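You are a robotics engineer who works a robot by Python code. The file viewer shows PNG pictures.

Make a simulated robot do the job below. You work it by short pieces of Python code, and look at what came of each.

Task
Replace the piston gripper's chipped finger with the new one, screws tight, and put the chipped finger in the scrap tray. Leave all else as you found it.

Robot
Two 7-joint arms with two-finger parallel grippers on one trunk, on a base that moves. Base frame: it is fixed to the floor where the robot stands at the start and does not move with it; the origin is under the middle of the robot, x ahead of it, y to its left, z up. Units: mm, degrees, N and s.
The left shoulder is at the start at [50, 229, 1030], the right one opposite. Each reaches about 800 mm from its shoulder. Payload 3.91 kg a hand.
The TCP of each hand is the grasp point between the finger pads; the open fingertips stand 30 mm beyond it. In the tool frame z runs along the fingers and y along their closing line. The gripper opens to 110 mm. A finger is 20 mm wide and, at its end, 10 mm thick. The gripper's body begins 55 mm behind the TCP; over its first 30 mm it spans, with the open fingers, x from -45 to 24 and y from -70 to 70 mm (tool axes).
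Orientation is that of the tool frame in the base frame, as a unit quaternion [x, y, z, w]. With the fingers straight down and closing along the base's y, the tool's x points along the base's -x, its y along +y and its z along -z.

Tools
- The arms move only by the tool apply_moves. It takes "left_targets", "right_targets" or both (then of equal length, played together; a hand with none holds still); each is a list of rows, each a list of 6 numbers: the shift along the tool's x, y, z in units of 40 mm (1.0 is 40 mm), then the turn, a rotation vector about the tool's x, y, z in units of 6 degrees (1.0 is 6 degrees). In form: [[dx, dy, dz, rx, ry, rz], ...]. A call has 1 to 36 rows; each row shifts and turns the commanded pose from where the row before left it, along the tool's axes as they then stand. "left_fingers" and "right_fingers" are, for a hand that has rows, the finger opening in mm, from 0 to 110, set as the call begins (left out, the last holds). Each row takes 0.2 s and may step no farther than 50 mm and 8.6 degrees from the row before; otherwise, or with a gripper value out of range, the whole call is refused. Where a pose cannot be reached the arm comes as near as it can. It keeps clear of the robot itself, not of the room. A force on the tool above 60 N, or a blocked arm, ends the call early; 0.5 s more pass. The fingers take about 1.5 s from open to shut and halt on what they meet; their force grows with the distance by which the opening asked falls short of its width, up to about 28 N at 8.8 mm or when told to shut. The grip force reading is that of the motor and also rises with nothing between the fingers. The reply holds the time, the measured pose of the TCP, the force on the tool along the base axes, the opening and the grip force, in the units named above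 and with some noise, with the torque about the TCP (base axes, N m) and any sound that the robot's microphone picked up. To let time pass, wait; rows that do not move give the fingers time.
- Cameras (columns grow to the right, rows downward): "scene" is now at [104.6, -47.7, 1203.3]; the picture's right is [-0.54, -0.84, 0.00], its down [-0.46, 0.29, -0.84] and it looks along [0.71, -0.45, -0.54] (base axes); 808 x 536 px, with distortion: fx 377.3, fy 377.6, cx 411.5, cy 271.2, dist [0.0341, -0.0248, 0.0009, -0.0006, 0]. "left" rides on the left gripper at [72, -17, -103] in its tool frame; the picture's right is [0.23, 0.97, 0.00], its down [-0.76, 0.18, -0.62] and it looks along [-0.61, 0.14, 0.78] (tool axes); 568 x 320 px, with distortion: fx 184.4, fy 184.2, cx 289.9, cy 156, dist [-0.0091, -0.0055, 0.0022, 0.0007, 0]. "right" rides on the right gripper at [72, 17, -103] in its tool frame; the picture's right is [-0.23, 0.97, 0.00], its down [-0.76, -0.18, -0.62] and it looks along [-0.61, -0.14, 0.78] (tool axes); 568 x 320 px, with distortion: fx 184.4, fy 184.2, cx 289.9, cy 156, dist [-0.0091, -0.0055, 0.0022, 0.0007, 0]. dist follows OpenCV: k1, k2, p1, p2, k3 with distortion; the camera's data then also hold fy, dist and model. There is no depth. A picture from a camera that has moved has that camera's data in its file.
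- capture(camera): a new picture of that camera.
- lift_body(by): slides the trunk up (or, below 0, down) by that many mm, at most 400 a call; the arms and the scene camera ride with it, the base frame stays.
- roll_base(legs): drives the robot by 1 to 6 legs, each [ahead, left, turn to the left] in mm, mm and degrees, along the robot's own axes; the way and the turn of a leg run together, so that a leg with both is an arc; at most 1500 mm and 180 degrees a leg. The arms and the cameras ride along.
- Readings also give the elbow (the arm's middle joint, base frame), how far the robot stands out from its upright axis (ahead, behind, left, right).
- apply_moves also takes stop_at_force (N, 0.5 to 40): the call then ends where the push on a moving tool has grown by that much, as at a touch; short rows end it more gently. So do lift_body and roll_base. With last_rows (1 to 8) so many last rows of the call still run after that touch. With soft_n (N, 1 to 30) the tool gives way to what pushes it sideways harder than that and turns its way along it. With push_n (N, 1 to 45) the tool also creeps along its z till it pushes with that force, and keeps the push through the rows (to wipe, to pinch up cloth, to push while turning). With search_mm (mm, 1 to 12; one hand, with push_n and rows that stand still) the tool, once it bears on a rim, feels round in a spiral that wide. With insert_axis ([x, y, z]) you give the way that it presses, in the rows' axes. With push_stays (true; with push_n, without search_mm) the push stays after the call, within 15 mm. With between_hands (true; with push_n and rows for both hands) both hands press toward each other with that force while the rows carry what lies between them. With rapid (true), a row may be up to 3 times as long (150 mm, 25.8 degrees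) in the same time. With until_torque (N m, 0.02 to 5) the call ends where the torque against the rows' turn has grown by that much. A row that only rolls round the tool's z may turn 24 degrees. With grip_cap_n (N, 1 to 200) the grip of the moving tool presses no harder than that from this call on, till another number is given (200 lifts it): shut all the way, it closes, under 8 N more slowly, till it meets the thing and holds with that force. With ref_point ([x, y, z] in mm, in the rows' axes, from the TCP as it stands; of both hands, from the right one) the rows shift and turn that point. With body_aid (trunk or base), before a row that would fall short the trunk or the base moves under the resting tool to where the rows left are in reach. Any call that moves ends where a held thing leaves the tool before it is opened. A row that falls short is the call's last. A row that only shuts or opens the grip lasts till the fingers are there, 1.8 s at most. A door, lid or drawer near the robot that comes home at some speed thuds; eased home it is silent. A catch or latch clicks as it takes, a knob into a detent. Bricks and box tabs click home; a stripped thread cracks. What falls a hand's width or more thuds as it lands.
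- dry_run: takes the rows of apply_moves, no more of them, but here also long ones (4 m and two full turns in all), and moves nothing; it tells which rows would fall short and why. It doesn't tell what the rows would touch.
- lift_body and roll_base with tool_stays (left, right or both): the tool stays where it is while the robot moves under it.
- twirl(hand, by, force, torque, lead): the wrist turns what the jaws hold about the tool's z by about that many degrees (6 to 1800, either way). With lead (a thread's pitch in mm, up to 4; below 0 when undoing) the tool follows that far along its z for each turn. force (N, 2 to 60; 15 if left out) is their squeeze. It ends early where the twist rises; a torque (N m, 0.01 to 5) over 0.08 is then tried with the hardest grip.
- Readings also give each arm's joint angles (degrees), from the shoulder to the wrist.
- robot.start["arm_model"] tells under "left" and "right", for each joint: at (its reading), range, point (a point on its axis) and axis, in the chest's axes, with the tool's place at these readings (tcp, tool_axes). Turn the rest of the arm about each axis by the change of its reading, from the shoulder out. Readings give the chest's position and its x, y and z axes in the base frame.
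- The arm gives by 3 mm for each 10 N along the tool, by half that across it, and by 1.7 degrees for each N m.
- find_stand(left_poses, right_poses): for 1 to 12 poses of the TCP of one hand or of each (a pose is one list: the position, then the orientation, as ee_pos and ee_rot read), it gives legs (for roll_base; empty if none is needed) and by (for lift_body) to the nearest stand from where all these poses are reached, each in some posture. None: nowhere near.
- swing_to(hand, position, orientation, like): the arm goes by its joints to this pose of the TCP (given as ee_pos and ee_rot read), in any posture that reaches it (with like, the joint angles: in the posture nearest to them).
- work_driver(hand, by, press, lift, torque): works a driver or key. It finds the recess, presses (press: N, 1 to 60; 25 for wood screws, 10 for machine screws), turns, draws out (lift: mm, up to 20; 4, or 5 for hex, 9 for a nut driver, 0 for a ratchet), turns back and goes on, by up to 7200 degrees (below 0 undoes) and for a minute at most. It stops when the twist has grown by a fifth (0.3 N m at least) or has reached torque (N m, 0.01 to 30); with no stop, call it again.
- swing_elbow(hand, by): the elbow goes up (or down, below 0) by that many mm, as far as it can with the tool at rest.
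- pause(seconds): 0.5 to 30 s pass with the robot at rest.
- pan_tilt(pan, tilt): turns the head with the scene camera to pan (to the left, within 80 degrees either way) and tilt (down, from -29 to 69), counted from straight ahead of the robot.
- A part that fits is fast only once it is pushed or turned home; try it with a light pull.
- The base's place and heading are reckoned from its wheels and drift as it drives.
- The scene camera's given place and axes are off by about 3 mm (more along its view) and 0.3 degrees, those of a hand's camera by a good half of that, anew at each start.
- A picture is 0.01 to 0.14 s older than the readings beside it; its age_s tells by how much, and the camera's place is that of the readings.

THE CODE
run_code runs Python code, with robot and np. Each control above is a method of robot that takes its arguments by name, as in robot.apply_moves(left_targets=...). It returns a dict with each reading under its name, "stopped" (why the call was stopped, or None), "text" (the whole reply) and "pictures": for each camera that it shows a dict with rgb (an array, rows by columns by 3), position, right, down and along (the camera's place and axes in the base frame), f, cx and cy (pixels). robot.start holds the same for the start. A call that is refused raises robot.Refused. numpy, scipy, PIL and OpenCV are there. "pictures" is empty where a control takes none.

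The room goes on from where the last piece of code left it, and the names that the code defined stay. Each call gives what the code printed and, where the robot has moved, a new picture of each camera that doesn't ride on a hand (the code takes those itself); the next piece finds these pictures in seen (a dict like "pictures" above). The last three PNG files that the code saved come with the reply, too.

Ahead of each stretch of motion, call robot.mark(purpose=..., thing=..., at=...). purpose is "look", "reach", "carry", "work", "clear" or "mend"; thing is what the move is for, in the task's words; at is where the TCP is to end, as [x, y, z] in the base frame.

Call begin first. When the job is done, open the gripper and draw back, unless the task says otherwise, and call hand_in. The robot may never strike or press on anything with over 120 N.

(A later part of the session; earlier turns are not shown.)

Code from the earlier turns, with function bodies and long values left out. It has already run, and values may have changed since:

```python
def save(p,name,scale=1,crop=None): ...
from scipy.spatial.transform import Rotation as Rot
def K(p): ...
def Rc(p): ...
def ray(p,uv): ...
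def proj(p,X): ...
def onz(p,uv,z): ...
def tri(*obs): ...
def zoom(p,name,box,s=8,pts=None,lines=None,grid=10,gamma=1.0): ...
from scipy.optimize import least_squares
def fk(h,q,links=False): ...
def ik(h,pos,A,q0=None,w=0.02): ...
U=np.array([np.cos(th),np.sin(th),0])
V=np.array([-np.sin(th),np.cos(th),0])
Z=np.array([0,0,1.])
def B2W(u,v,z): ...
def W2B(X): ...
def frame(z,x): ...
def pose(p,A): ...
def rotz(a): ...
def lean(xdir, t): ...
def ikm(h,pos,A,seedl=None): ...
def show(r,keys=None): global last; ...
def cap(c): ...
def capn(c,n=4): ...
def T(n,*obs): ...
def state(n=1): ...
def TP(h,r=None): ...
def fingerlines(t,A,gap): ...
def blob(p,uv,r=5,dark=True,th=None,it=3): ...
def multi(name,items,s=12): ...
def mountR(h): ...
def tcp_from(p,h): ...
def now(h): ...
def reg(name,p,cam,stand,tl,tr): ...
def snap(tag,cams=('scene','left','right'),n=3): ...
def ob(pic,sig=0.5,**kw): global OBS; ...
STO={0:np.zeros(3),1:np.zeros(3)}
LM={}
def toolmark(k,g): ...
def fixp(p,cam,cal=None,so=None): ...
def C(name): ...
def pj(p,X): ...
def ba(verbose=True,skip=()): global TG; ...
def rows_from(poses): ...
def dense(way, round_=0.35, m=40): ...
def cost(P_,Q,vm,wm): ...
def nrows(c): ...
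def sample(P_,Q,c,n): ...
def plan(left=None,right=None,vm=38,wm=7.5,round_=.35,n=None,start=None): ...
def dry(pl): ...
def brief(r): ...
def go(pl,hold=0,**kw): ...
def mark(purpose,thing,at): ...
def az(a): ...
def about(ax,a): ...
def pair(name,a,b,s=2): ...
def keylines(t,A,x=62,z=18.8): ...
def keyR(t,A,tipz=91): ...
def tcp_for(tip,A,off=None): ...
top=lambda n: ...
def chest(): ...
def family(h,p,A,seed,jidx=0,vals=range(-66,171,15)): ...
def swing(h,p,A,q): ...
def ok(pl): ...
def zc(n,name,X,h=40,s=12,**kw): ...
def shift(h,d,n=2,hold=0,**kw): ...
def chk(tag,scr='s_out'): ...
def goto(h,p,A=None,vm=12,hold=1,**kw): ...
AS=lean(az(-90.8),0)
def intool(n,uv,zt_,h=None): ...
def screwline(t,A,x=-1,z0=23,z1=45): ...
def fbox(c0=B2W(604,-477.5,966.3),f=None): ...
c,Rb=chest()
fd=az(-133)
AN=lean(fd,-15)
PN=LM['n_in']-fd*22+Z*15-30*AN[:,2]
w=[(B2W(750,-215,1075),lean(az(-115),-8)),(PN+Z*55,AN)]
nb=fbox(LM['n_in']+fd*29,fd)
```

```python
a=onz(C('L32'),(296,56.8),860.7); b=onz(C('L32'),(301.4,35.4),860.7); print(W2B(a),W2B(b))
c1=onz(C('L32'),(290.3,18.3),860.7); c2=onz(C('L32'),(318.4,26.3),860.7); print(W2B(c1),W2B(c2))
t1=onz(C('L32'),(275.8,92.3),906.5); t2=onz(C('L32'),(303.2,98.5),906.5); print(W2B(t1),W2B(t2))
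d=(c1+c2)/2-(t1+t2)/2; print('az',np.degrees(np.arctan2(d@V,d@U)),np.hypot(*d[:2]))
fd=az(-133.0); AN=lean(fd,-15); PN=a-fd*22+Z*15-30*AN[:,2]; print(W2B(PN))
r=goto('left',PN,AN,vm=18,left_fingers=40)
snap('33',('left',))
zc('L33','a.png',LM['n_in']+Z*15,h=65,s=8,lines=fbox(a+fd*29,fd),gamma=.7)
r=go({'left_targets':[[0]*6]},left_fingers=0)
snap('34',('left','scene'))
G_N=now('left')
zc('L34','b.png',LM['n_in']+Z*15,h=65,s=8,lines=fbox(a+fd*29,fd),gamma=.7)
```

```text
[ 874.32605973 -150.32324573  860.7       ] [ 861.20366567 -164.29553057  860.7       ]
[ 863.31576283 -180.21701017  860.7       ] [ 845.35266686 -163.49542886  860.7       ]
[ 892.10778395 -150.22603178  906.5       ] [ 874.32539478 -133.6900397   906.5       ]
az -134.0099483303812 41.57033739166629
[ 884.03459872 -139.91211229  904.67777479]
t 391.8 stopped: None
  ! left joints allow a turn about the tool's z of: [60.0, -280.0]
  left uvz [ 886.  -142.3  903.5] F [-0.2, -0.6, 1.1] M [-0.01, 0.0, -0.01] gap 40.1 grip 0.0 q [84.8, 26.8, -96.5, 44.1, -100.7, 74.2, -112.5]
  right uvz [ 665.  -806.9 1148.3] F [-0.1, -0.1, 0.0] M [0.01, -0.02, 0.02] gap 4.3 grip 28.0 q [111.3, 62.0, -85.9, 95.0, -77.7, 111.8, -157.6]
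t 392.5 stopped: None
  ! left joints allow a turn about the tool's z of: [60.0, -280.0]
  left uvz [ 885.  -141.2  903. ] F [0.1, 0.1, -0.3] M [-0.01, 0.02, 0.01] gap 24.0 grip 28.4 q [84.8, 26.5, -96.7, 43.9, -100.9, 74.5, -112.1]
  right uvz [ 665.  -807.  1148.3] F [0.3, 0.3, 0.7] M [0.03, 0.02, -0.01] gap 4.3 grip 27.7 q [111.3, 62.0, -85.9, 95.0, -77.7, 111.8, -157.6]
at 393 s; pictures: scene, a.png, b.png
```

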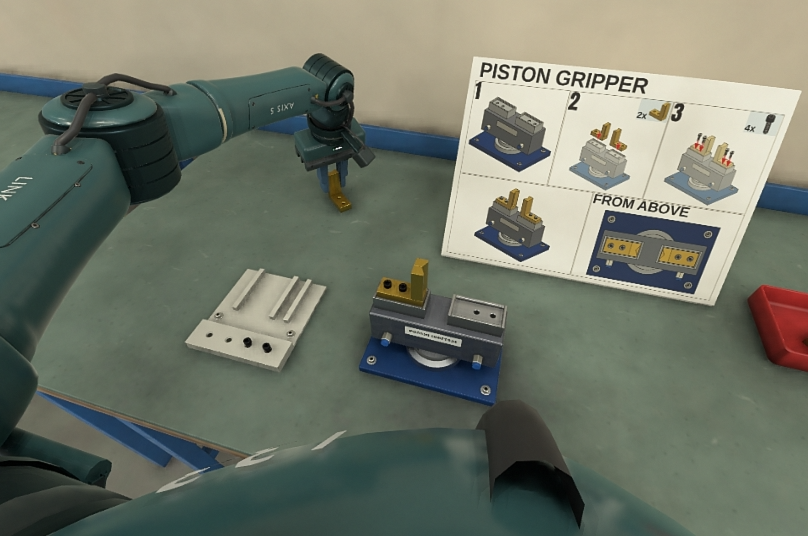

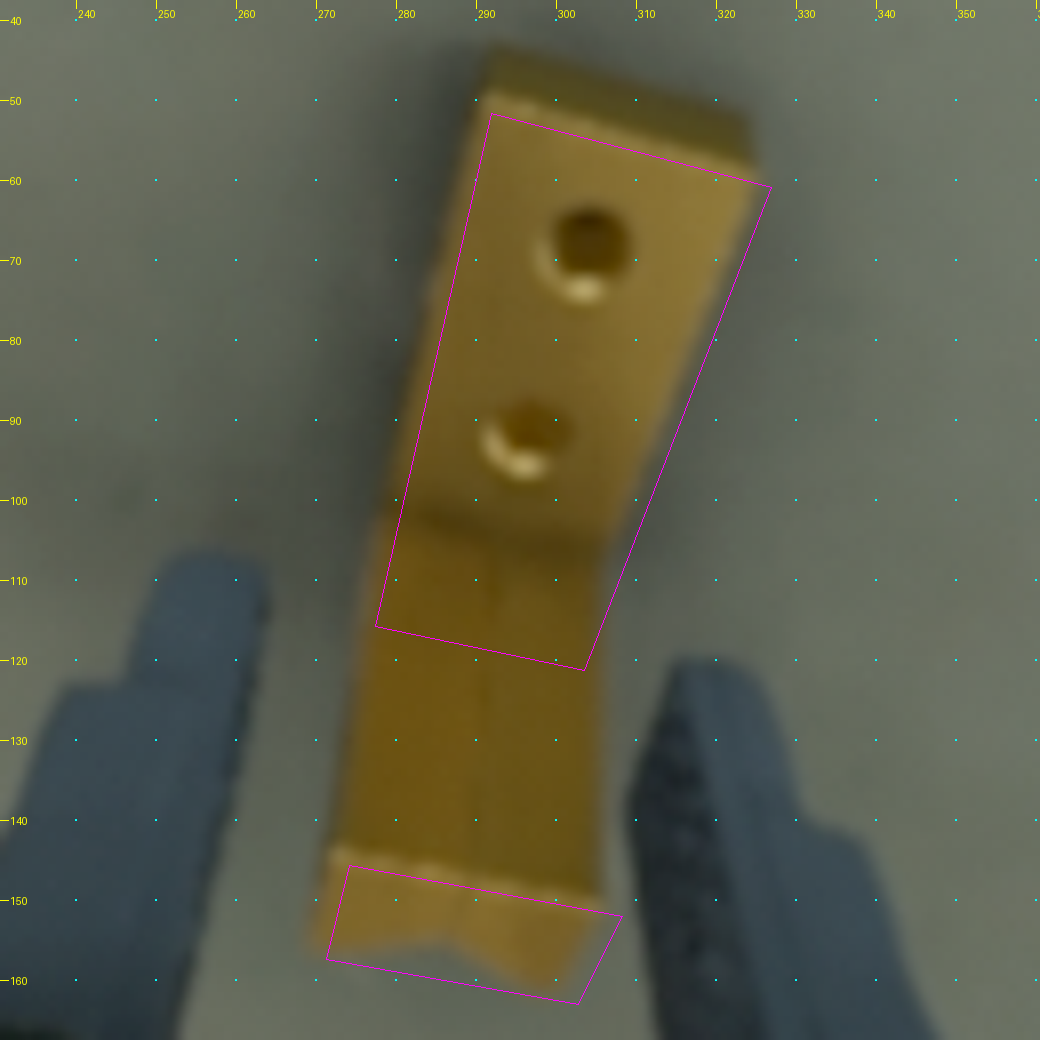

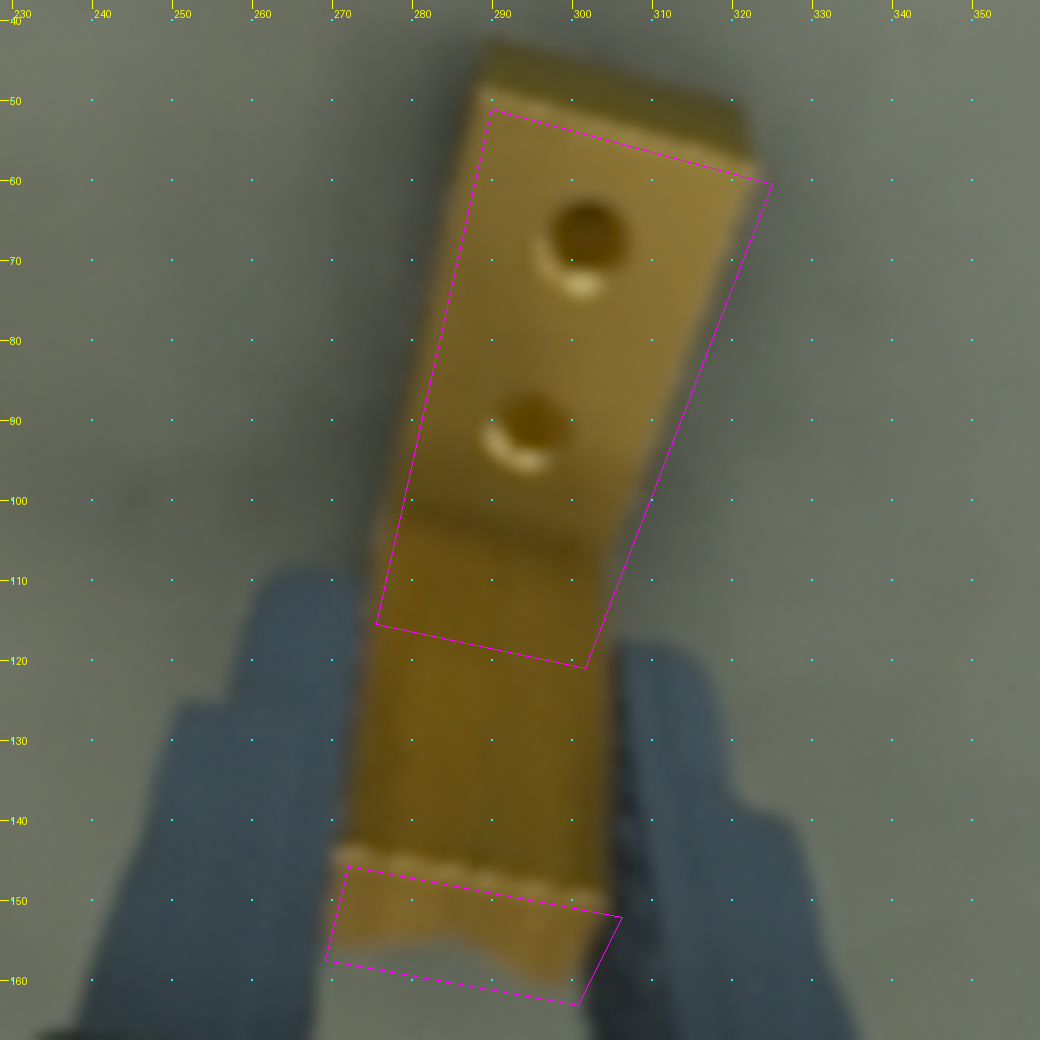

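```python
tL,A_L=G_N
# finger frame: origin inner hole on foot top, x to foot end, z up
FP={'in':(0,0,0),'out':(19,0,0),'cA':(29.3,-12,0),'cB':(29.3,12,0),'bA':(29.3,-12,-11.5),'bB':(29.3,12,-11.5),'tA':(-13,-12,45.5),'tB':(-13,12,45.5)}
uvs={'in':(294.3,91.3),'out':(301.5,68.6),'cA':(287.8,47.8),'cB':(323.7,57.8),'bA':(289.4,42),'bB':(321.6,50),'tA':(269.8,142.8),'tB':(304.8,149)}
p=C('L34'); print(np.cross(Z,fd)@A_L[:,1])
def FR(a_): f=az(a_); return np.array([f,np.cross(Z,f),Z]).T
def res(x):
    M=FR(x[3]); s=np.sign(M[:,1]@A_L[:,1])
    X=np.array([x[:3]+M@(np.array(FP[k])*[1,s,1]+([0,0,x[4]] if k[0]=='t' else [0,0,x[5]] if k[0]=='b' else [0,0,0])) for k in uvs]); 
    return np.r_[(pj(p,X)-np.array(list(uvs.values()))).ravel()/.4,(x[2]-860.7)/1.2,x[4]/1,x[5]/1]
s=least_squares(res,np.r_[a,-133,0,0]); print(W2B(s.x[:3]),s.x[3:],(s.fun*.4).round(1))
F_t=A_L.T@(s.x[:3]-tL); F_R=A_L.T@FR(s.x[3]); print(F_t,np.degrees(Rot.from_matrix(F_R).as_euler('xyz')))
d=LM['t_out']-LM['g_out']; print('jaw az',np.degrees(np.arctan2(d@V,d@U)))
JAZ=-90.8
def hand_for(p_,a_):
    A=FR(a_)@F_R.T; return p_-A@F_t,A
seat=np.r_[LM['t_in'][:2],966.2]
PJ,AJ=hand_for(seat,JAZ); print(W2B(PJ))
w=[(tL+Z*80,A_L),(B2W(720,-250,1100),lean(az(-108),-15)),(PJ+Z*85,AJ),(PJ+Z*16,AJ)]
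mark('carry','new finger to the jaw',PJ)
r=go(ok(plan(left=w,vm=32,round_=.3)),hold=1)
snap('35')
tL,A_L=now('left')
def held(t,A):
    o=t+A@F_t; M=A@F_R
    f=lambda *v:[o+M@np.array(x) for x in v]
    return [f((29.3,-12,0),(29.3,12,0),(-27,12,0),(-27,-12,0),(29.3,-12,0)),f((29.3,-12,-11.5),(29.3,12,-11.5),(-27,12,-11.5),(-27,-12,-11.5),(29.3,-12,-11.5))]
def rim(dz=0):
    M=FR(JAZ); o=np.r_[LM['t_in'][:2],958.5]+dz*Z
    return [[o+M@np.array(x) for x in ((32.5,-15.3,0),(32.5,15.3,0),(-30.2,15.3,0),(-30.2,-15.3,0),(32.5,-15.3,0))]]
zc('L35','b.png',LM['t_in']+Z*20,h=60,s=9,lines=held(tL,A_L)+rim(),gamma=.7)
zc('S35','a.png',LM['t_in']+Z*15,h=50,s=11,lines=held(tL,A_L)+rim(),gamma=.7)
```

```text
-0.999981163638276
[ 874.99475349 -152.00114808  860.13774947] [-132.87621357   -0.6172458     0.52063471] [ 0.4 -0.1 -0.1 -0.5  0.   0.6 -0.4  0.1 -0.6 -0.8  0.8  0.4  0.3 -0.1 -0.4  0.2 -0.2 -0.2  0.2]
[25.35304996 -0.06831429 37.57181773] [-179.81136459   15.14410812    0.20853196]
jaw az -90.691889817604
[ 602.77113915 -434.12518394 1009.09062913]
t 397.2 stopped: None
  ! left joints allow a turn about the tool's z of: [170.0, -210.0]
  left uvz [ 600.7 -434.6 1025.6] F [0.1, -0.7, -1.9] M [0.02, 0.01, 0.01] gap 24.0 grip 27.8 q [111.3, 10.3, -103.6, 102.1, -71.7, 91.9, -3.7]
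  right uvz [ 665.1 -806.9 1148.3] F [-0.4, -0.3, 0.4] M [0.0, -0.03, 0.0] gap 4.3 grip 28.1 q [111.4, 62.0, -85.9, 94.9, -77.7, 111.9, -157.6]
at 397 s; pictures: scene, b.png, a.png
```

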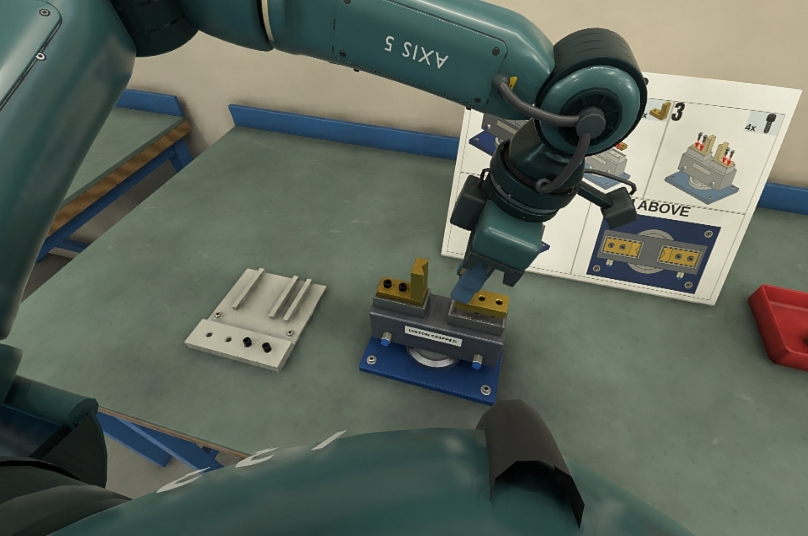

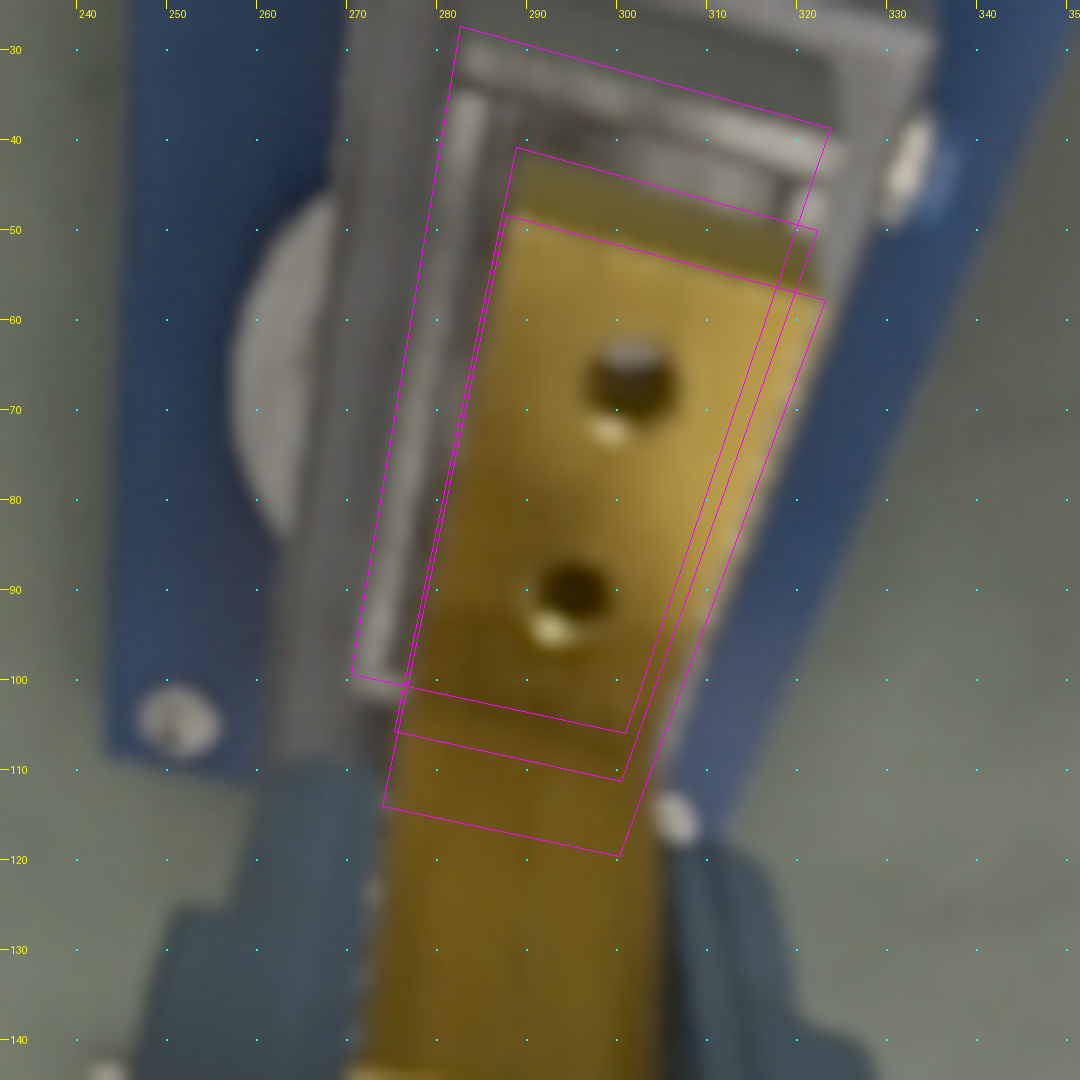

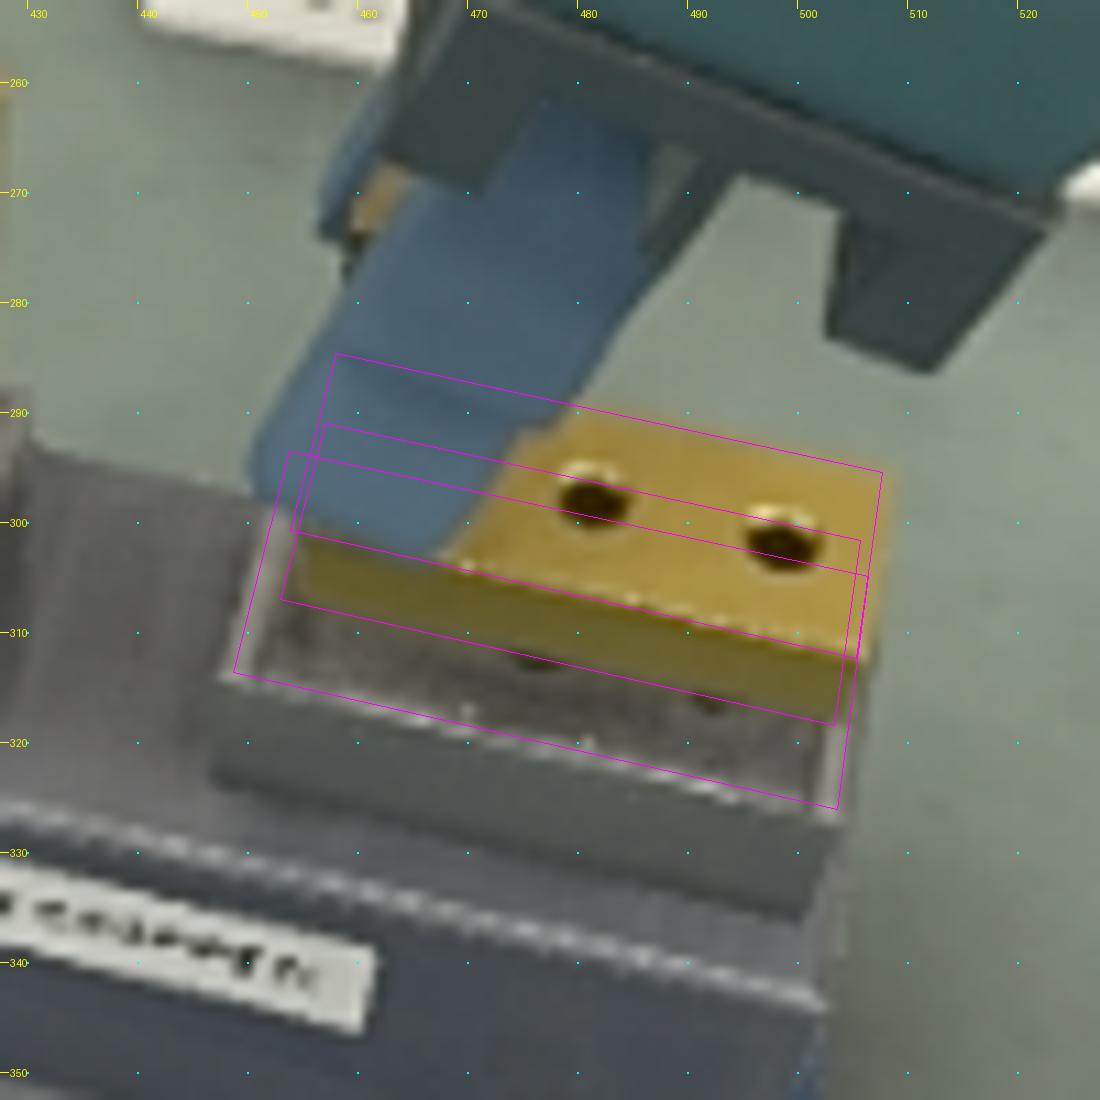

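```python
tL,A_L=now('left'); print('orientation error',np.degrees(Rot.from_matrix(AJ@A_L.T).as_rotvec()).round(2))
r=goto('left',tL+B2W(1.0,1.5,-9),AJ,vm=6)
snap('36',('scene','left'))
tL,A_L=now('left'); print('orientation error',np.degrees(Rot.from_matrix(AJ@A_L.T).as_rotvec()).round(2))
zc('L36','b.png',LM['t_in']+Z*15,h=50,s=11,lines=held(tL,A_L)+rim(),gamma=.7)
zc('S36','a.png',LM['t_in']+Z*10,h=40,s=14,lines=held(tL,A_L)+rim(),gamma=.7)
```

```text
orientation error [ 0.04 -0.12  0.41]
t 398.1 stopped: None
  ! left joints allow a turn about the tool's z of: [170.0, -210.0]
  left uvz [ 602.6 -432.  1017.5] F [-0.2, -0.6, -1.9] M [0.0, -0.02, 0.01] gap 24.0 grip 28.4 q [110.6, 10.7, -104.4, 102.4, -72.5, 91.2, -3.3]
  right uvz [ 665.2 -806.8 1148.3] F [-0.3, 0.3, -0.3] M [-0.01, -0.02, 0.01] gap 4.3 grip 28.6 q [111.4, 62.0, -85.9, 94.9, -77.7, 111.9, -157.6]
orientation error [ 0.14 -0.22 -0.12]
at 398 s; pictures: scene, b.png, a.png
```

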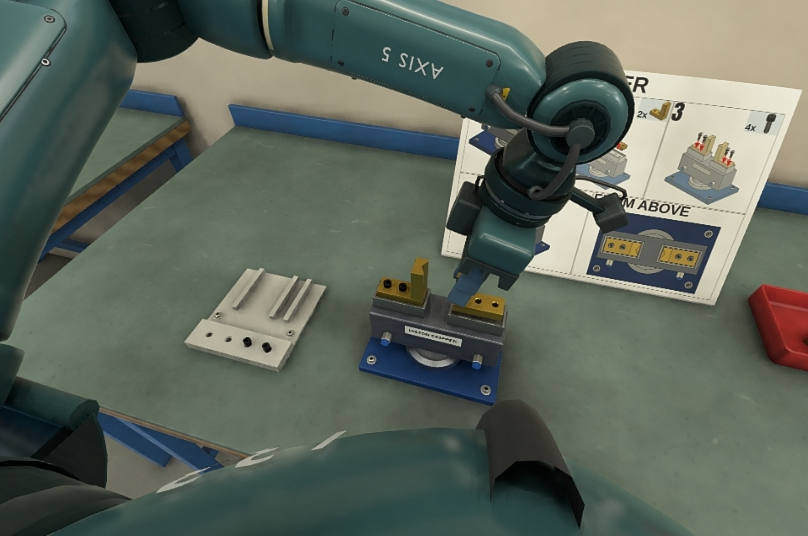

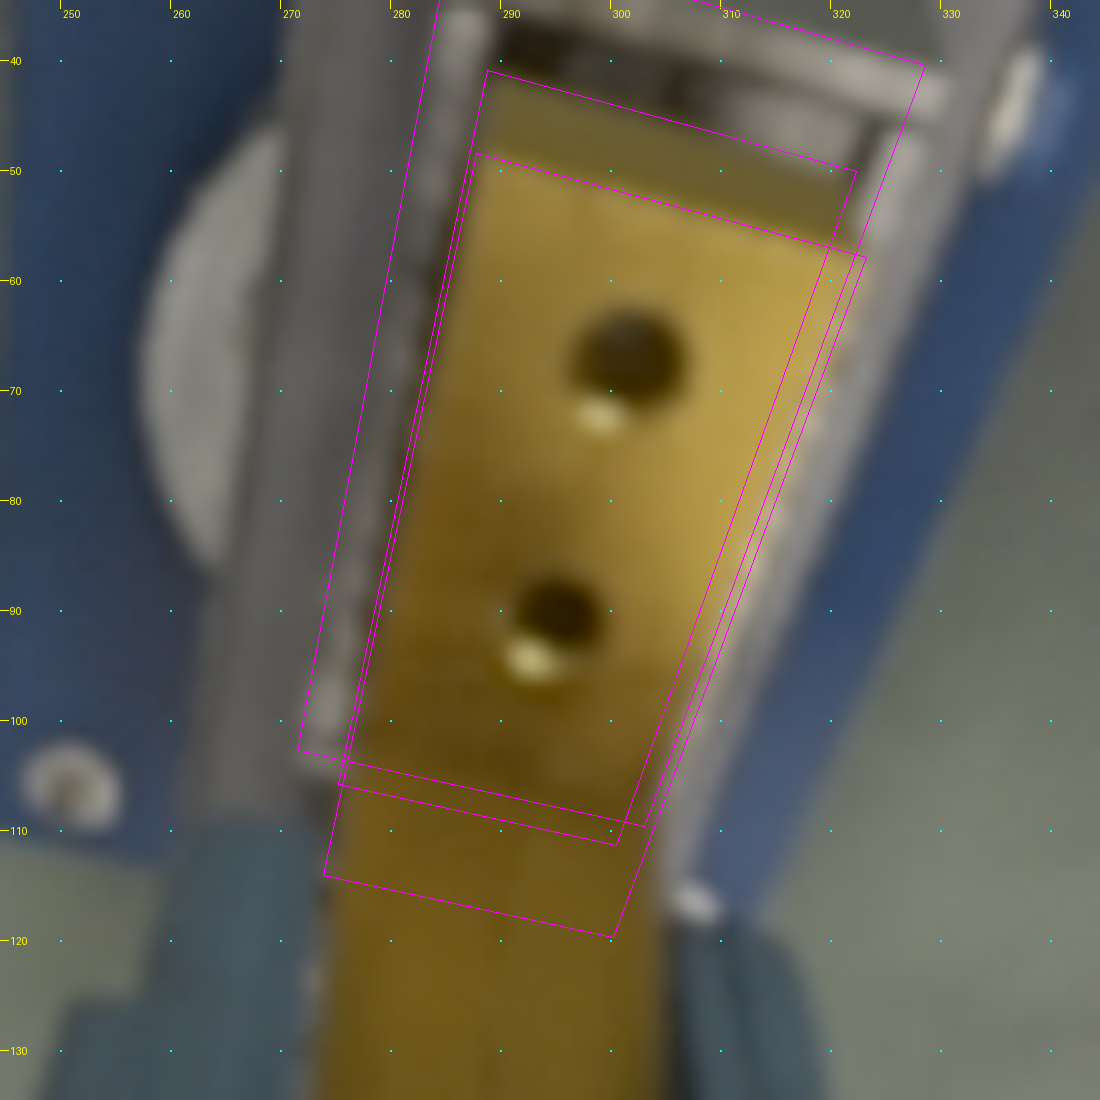

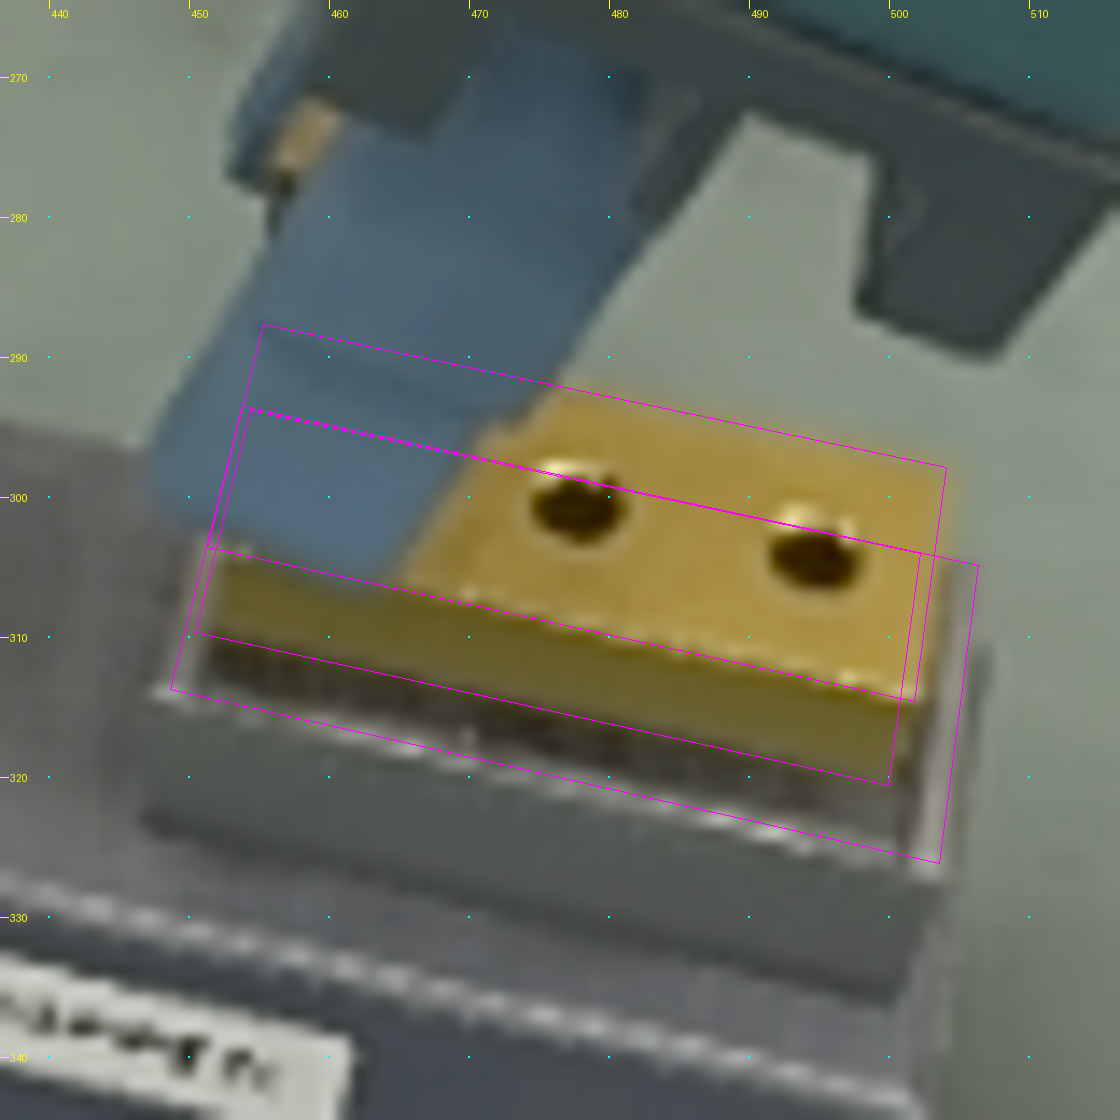

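```python
tL,A_L=now('left')
def rowsW(h,ds):
    A=now(h)[1]; return {h+'_targets':[[float(x) for x in A.T@np.array(d,float)/40]+[0,0,0] for d in ds]}
r=go(rowsW('left',[B2W(-.2,-.9,-1.5)]+[-Z*1.6]*8),stop_at_force=5)
snap('37',('scene','left'))
tL,A_L=now('left')
zc('L37','b.png',LM['t_in']+Z*15,h=50,s=11,lines=held(tL,A_L)+rim(),gamma=.7)
zc('S37','a.png',LM['t_in']+Z*10,h=40,s=14,gamma=.7,pts=[seat,seat+az(JAZ)*19])
```

```text
t 400.3 stopped: stopped in row 8 (left hand): the force on the tool changed by as much as was asked; the commanded pose now lies on the row's line, as far along as the tool got
  ! left joints allow a turn about the tool's z of: [170.0, -210.0]
  ! stopped in row 8 (left hand): the force on the tool changed by as much as was asked; the commanded pose now lies on the row's line, as far along as the tool got
  left uvz [ 604.1 -432.4 1010.8] F [-2.1, -1.5, -3.2] M [-0.08, 0.1, -0.03] gap 24.0 grip 27.8 q [109.6, 10.4, -104.8, 102.2, -73.2, 90.7, -3.6]
  right uvz [ 664.9 -807.  1148.3] F [0.4, -0.1, -0.3] M [0.02, 0.02, -0.04] gap 4.3 grip 27.9 q [111.4, 62.0, -85.9, 94.9, -77.7, 112.0, -157.6]
at 400 s; pictures: scene, b.png, a.png
```

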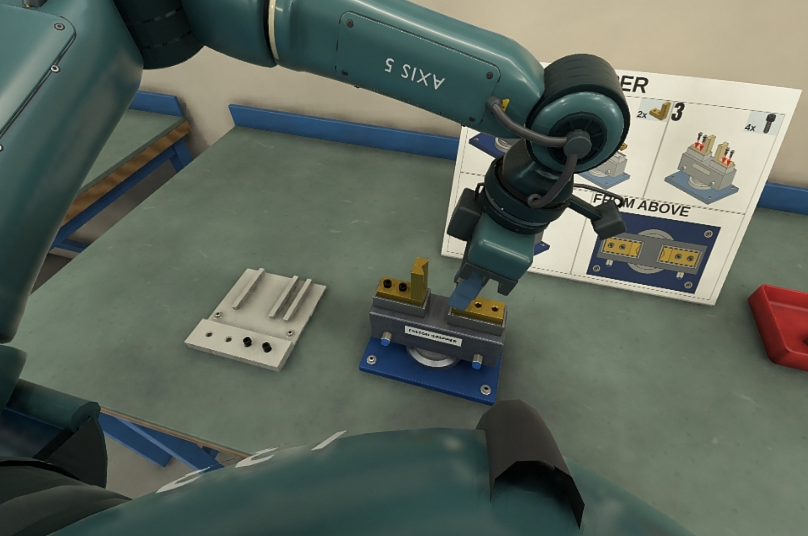

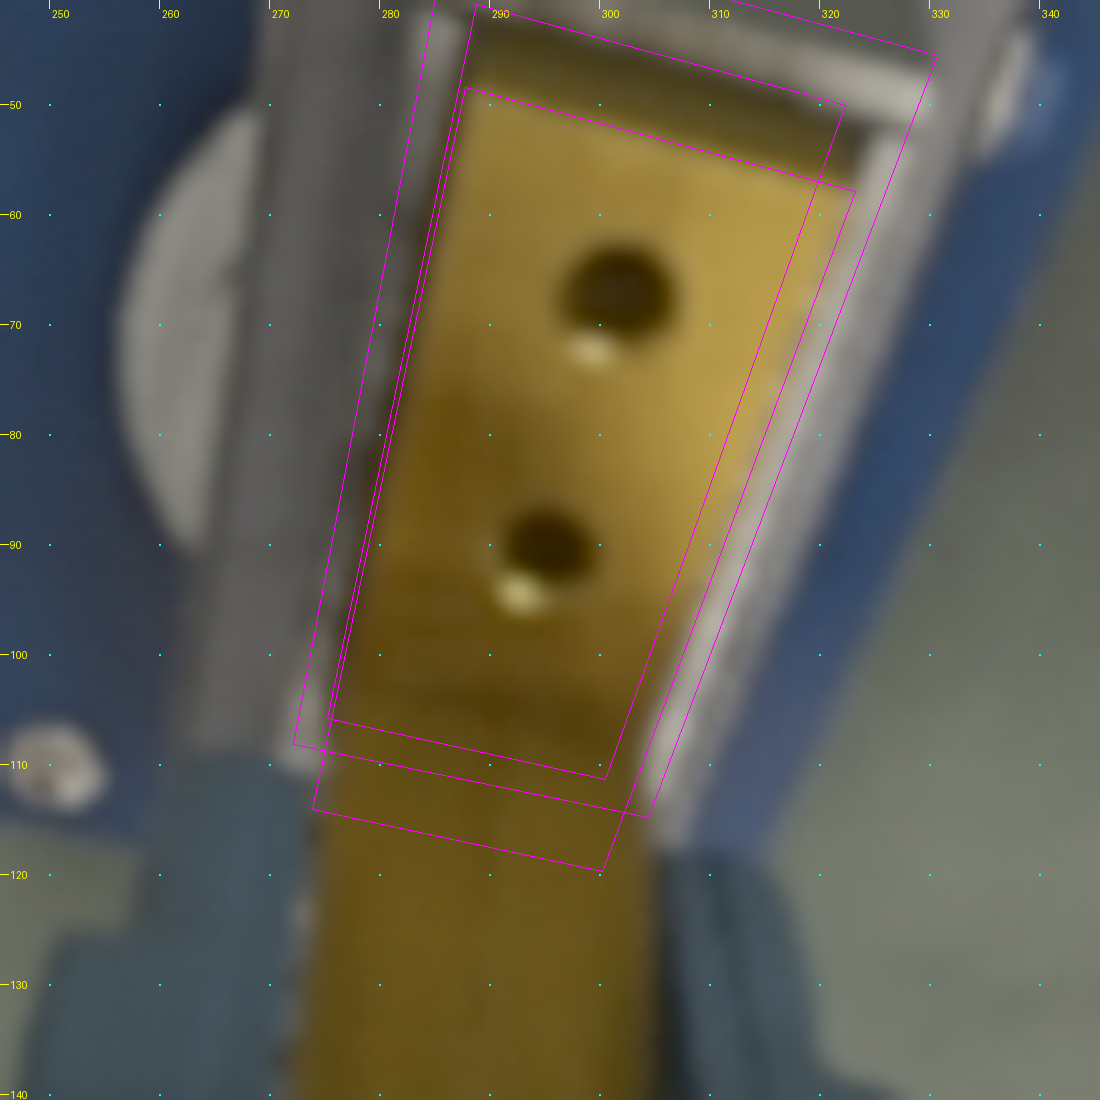

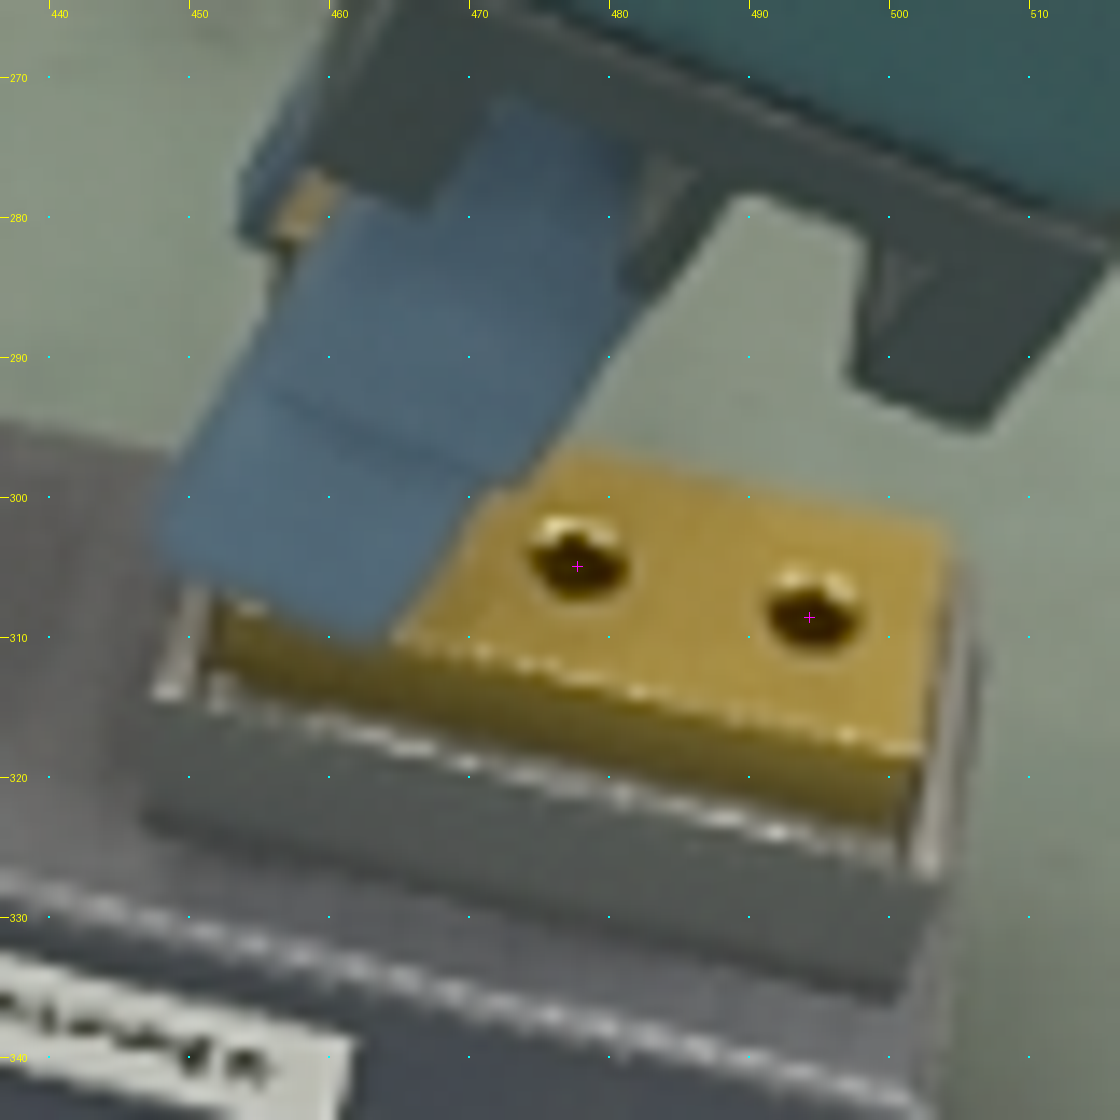

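```python
mark('clear','new finger',now('left')[0]+Z*70)
r=go(rowsW('left',[B2W(-.6,0,-1.2)]),left_fingers=42,hold=2)
tL,A_L=now('left')
SC3=np.r_[LM['h3'][:2],0]; print(W2B(SC3))
w=[(tL+Z*70,A_L),(B2W(570,-370,1095),lean(az(-90.8),-5)),(SC3+Z*1010,AS),(SC3+Z*920,AS)]
mark('reach','inner screw in the rack',SC3+Z*896)
r=go(ok(plan(left=w,vm=34,round_=.3)),hold=1)
snap('38',('scene','left'))
tL,A_L=now('left')
zc('L38','b.png',LM['h3']+Z*10-V*10,h=45,s=11,pts=[LM[k]+Z*z for k in ('h3','h4') for z in (0,9.5)],gamma=.6)
zc('S38','a.png',LM['t_in']+Z*10+V*40,h=80,s=8,gamma=.7,pts=[seat,seat+az(JAZ)*19])
```

```text
t 400.9 stopped: None
  ! left joints allow a turn about the tool's z of: [170.0, -200.0]
  left uvz [ 603.5 -432.6 1008.5] F [0.3, 0.0, -0.1] M [0.06, 0.03, -0.02] gap 41.8 grip 0.0 q [109.6, 10.5, -105.1, 102.6, -73.7, 90.4, -2.7]
  right uvz [ 665.  -806.9 1148.3] F [0.0, 0.1, -0.1] M [0.0, 0.0, -0.01] gap 4.3 grip 27.9 q [111.4, 62.0, -85.9, 94.9, -77.7, 111.9, -157.6]
[ 537.55755175 -157.468248      0.        ]
t 404.5 stopped: None
  ! left joints allow a turn about the tool's z of: [130.0, -200.0]
  left uvz [ 536.6 -159.   917.9] F [0.0, -0.3, 0.5] M [0.0, -0.01, 0.01] gap 41.8 grip 0.1 q [98.2, 79.6, -112.1, 134.6, -99.0, 79.0, -34.7]
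  right uvz [ 665.1 -806.8 1148. ] F [0.7, 0.5, -0.9] M [-0.01, 0.0, 0.0] gap 4.3 grip 27.8 q [111.1, 62.1, -86.0, 95.1, -77.8, 111.7, -157.6]
at 404 s; pictures: scene, b.png, a.png
```

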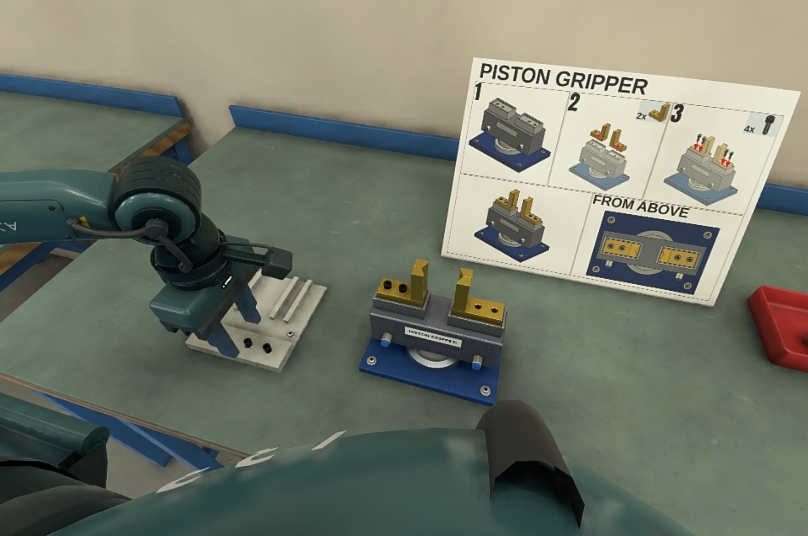

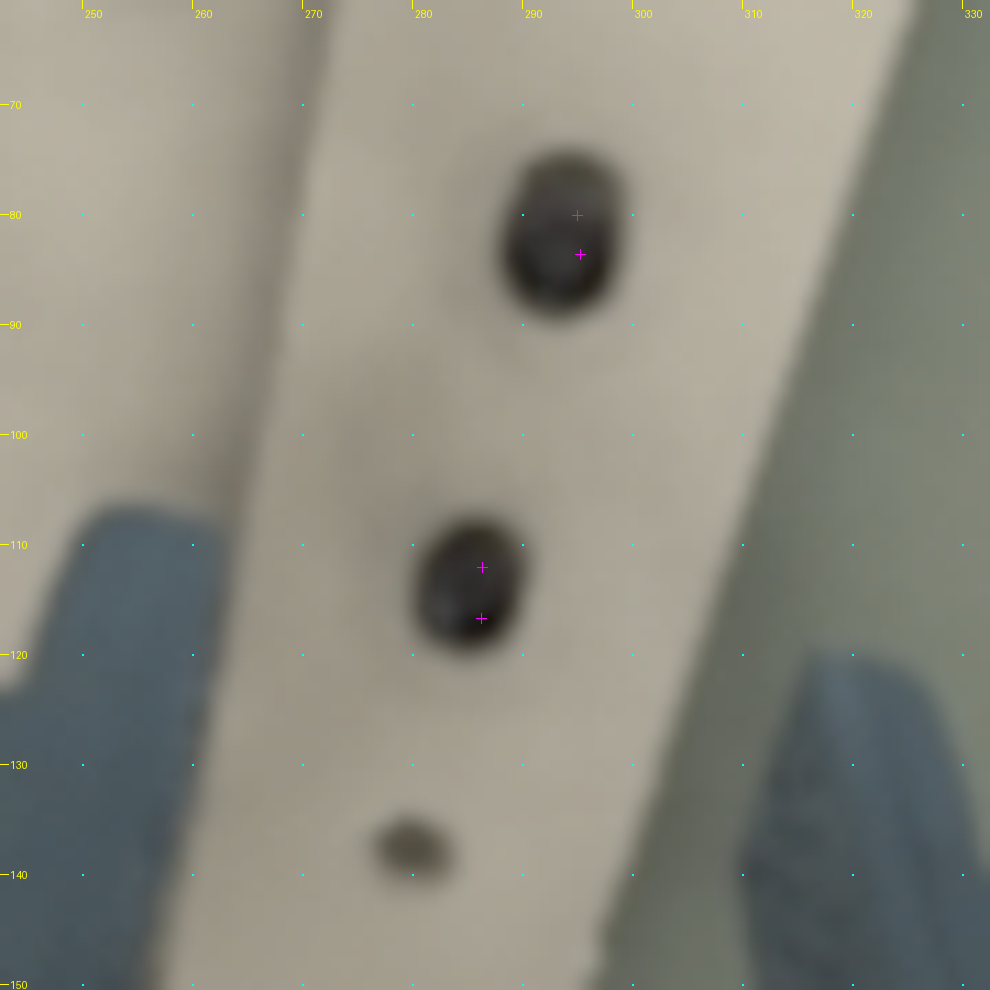

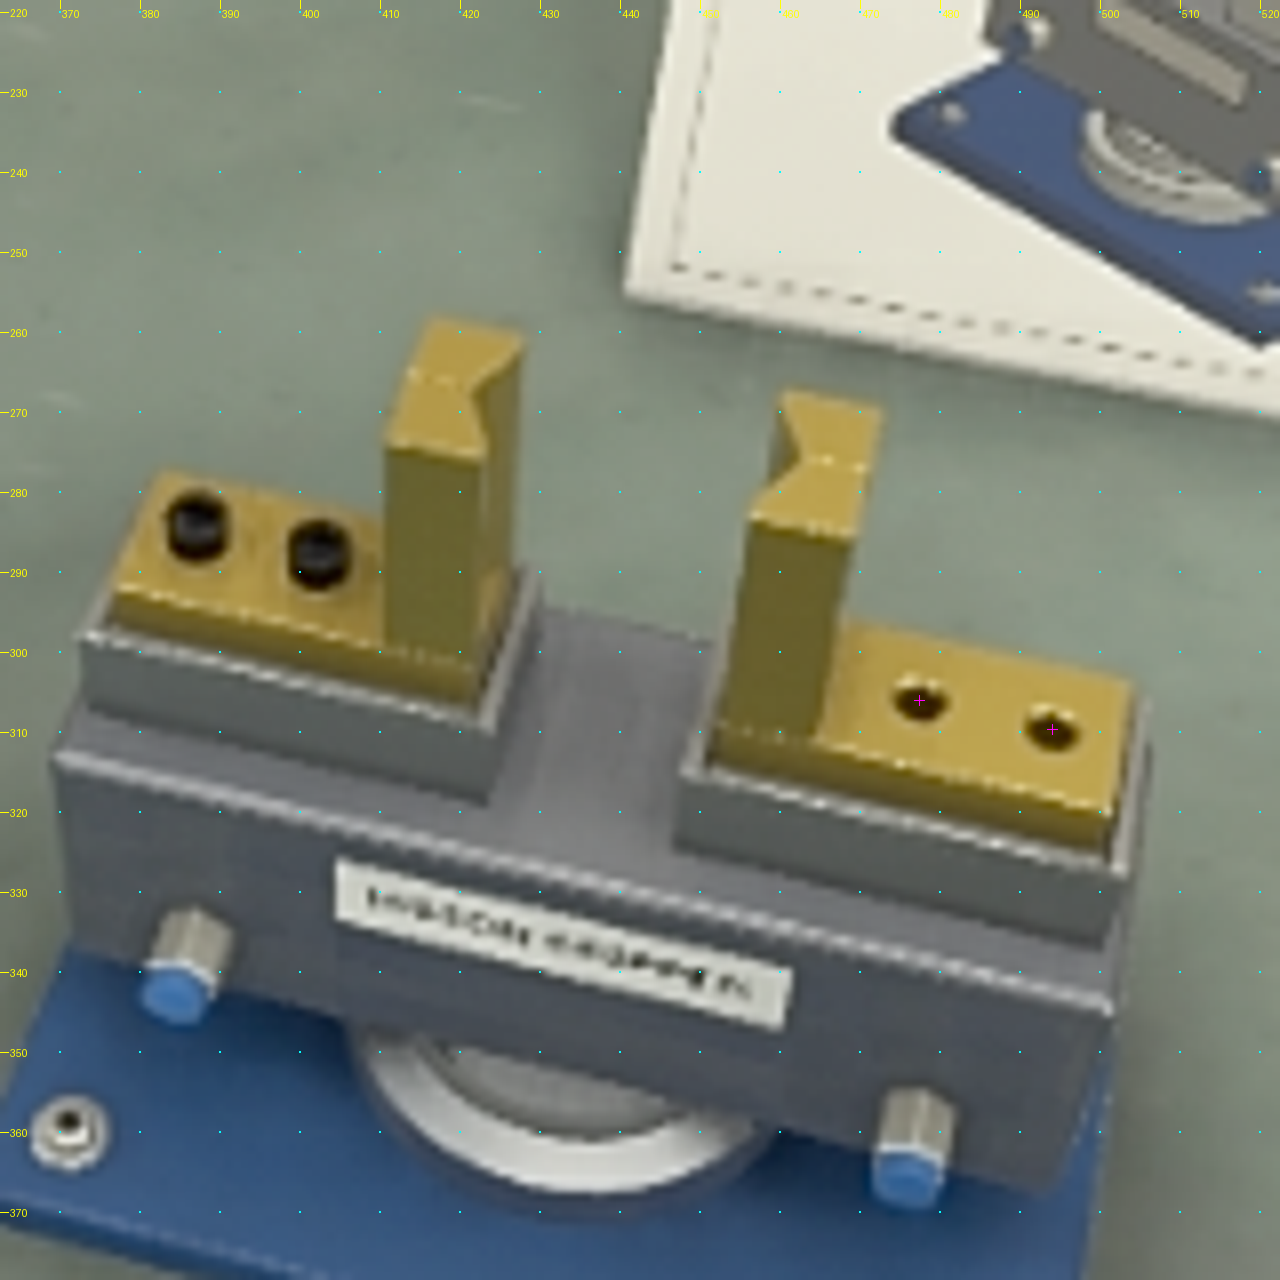

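```python
hd=intool('L38',(284.7,115.4),45.9); print(hd, intool('L38',(293.3,84),45.9), intool('L38',(280,137.7),55))
tL,A_L=now('left')
tgt=tL+A_L@np.array([hd[0]+2.2,hd[1],22.5])
r=goto('left',tgt,AS,vm=10,left_fingers=20)
snap('39',('left',))
tL,A_L=now('left')
zc('L39','b.png',tL+A_L[:,2]*30,h=35,s=14,lines=screwline(tL,A_L,-2),gamma=.6)
```

```text
[-0.39945176 -2.58007423 45.9       ] [27.97306789 -1.69236308 45.9       ] [-30.3493916  -1.2171867  55.       ]
t 405.7 stopped: None
  ! left joints allow a turn about the tool's z of: [130.0, -200.0]
  left uvz [ 539.2 -159.6  894.8] F [-0.8, -0.4, 0.1] M [0.01, 0.01, 0.03] gap 19.6 grip 0.1 q [94.9, 78.1, -113.7, 133.0, -102.3, 75.4, -34.5]
  right uvz [ 665.  -806.8 1148.4] F [-0.7, 0.6, 0.3] M [0.0, 0.01, 0.02] gap 4.3 grip 27.6 q [111.2, 62.1, -86.0, 95.1, -77.7, 111.7, -157.6]
at 406 s; pictures: scene, b.png
```

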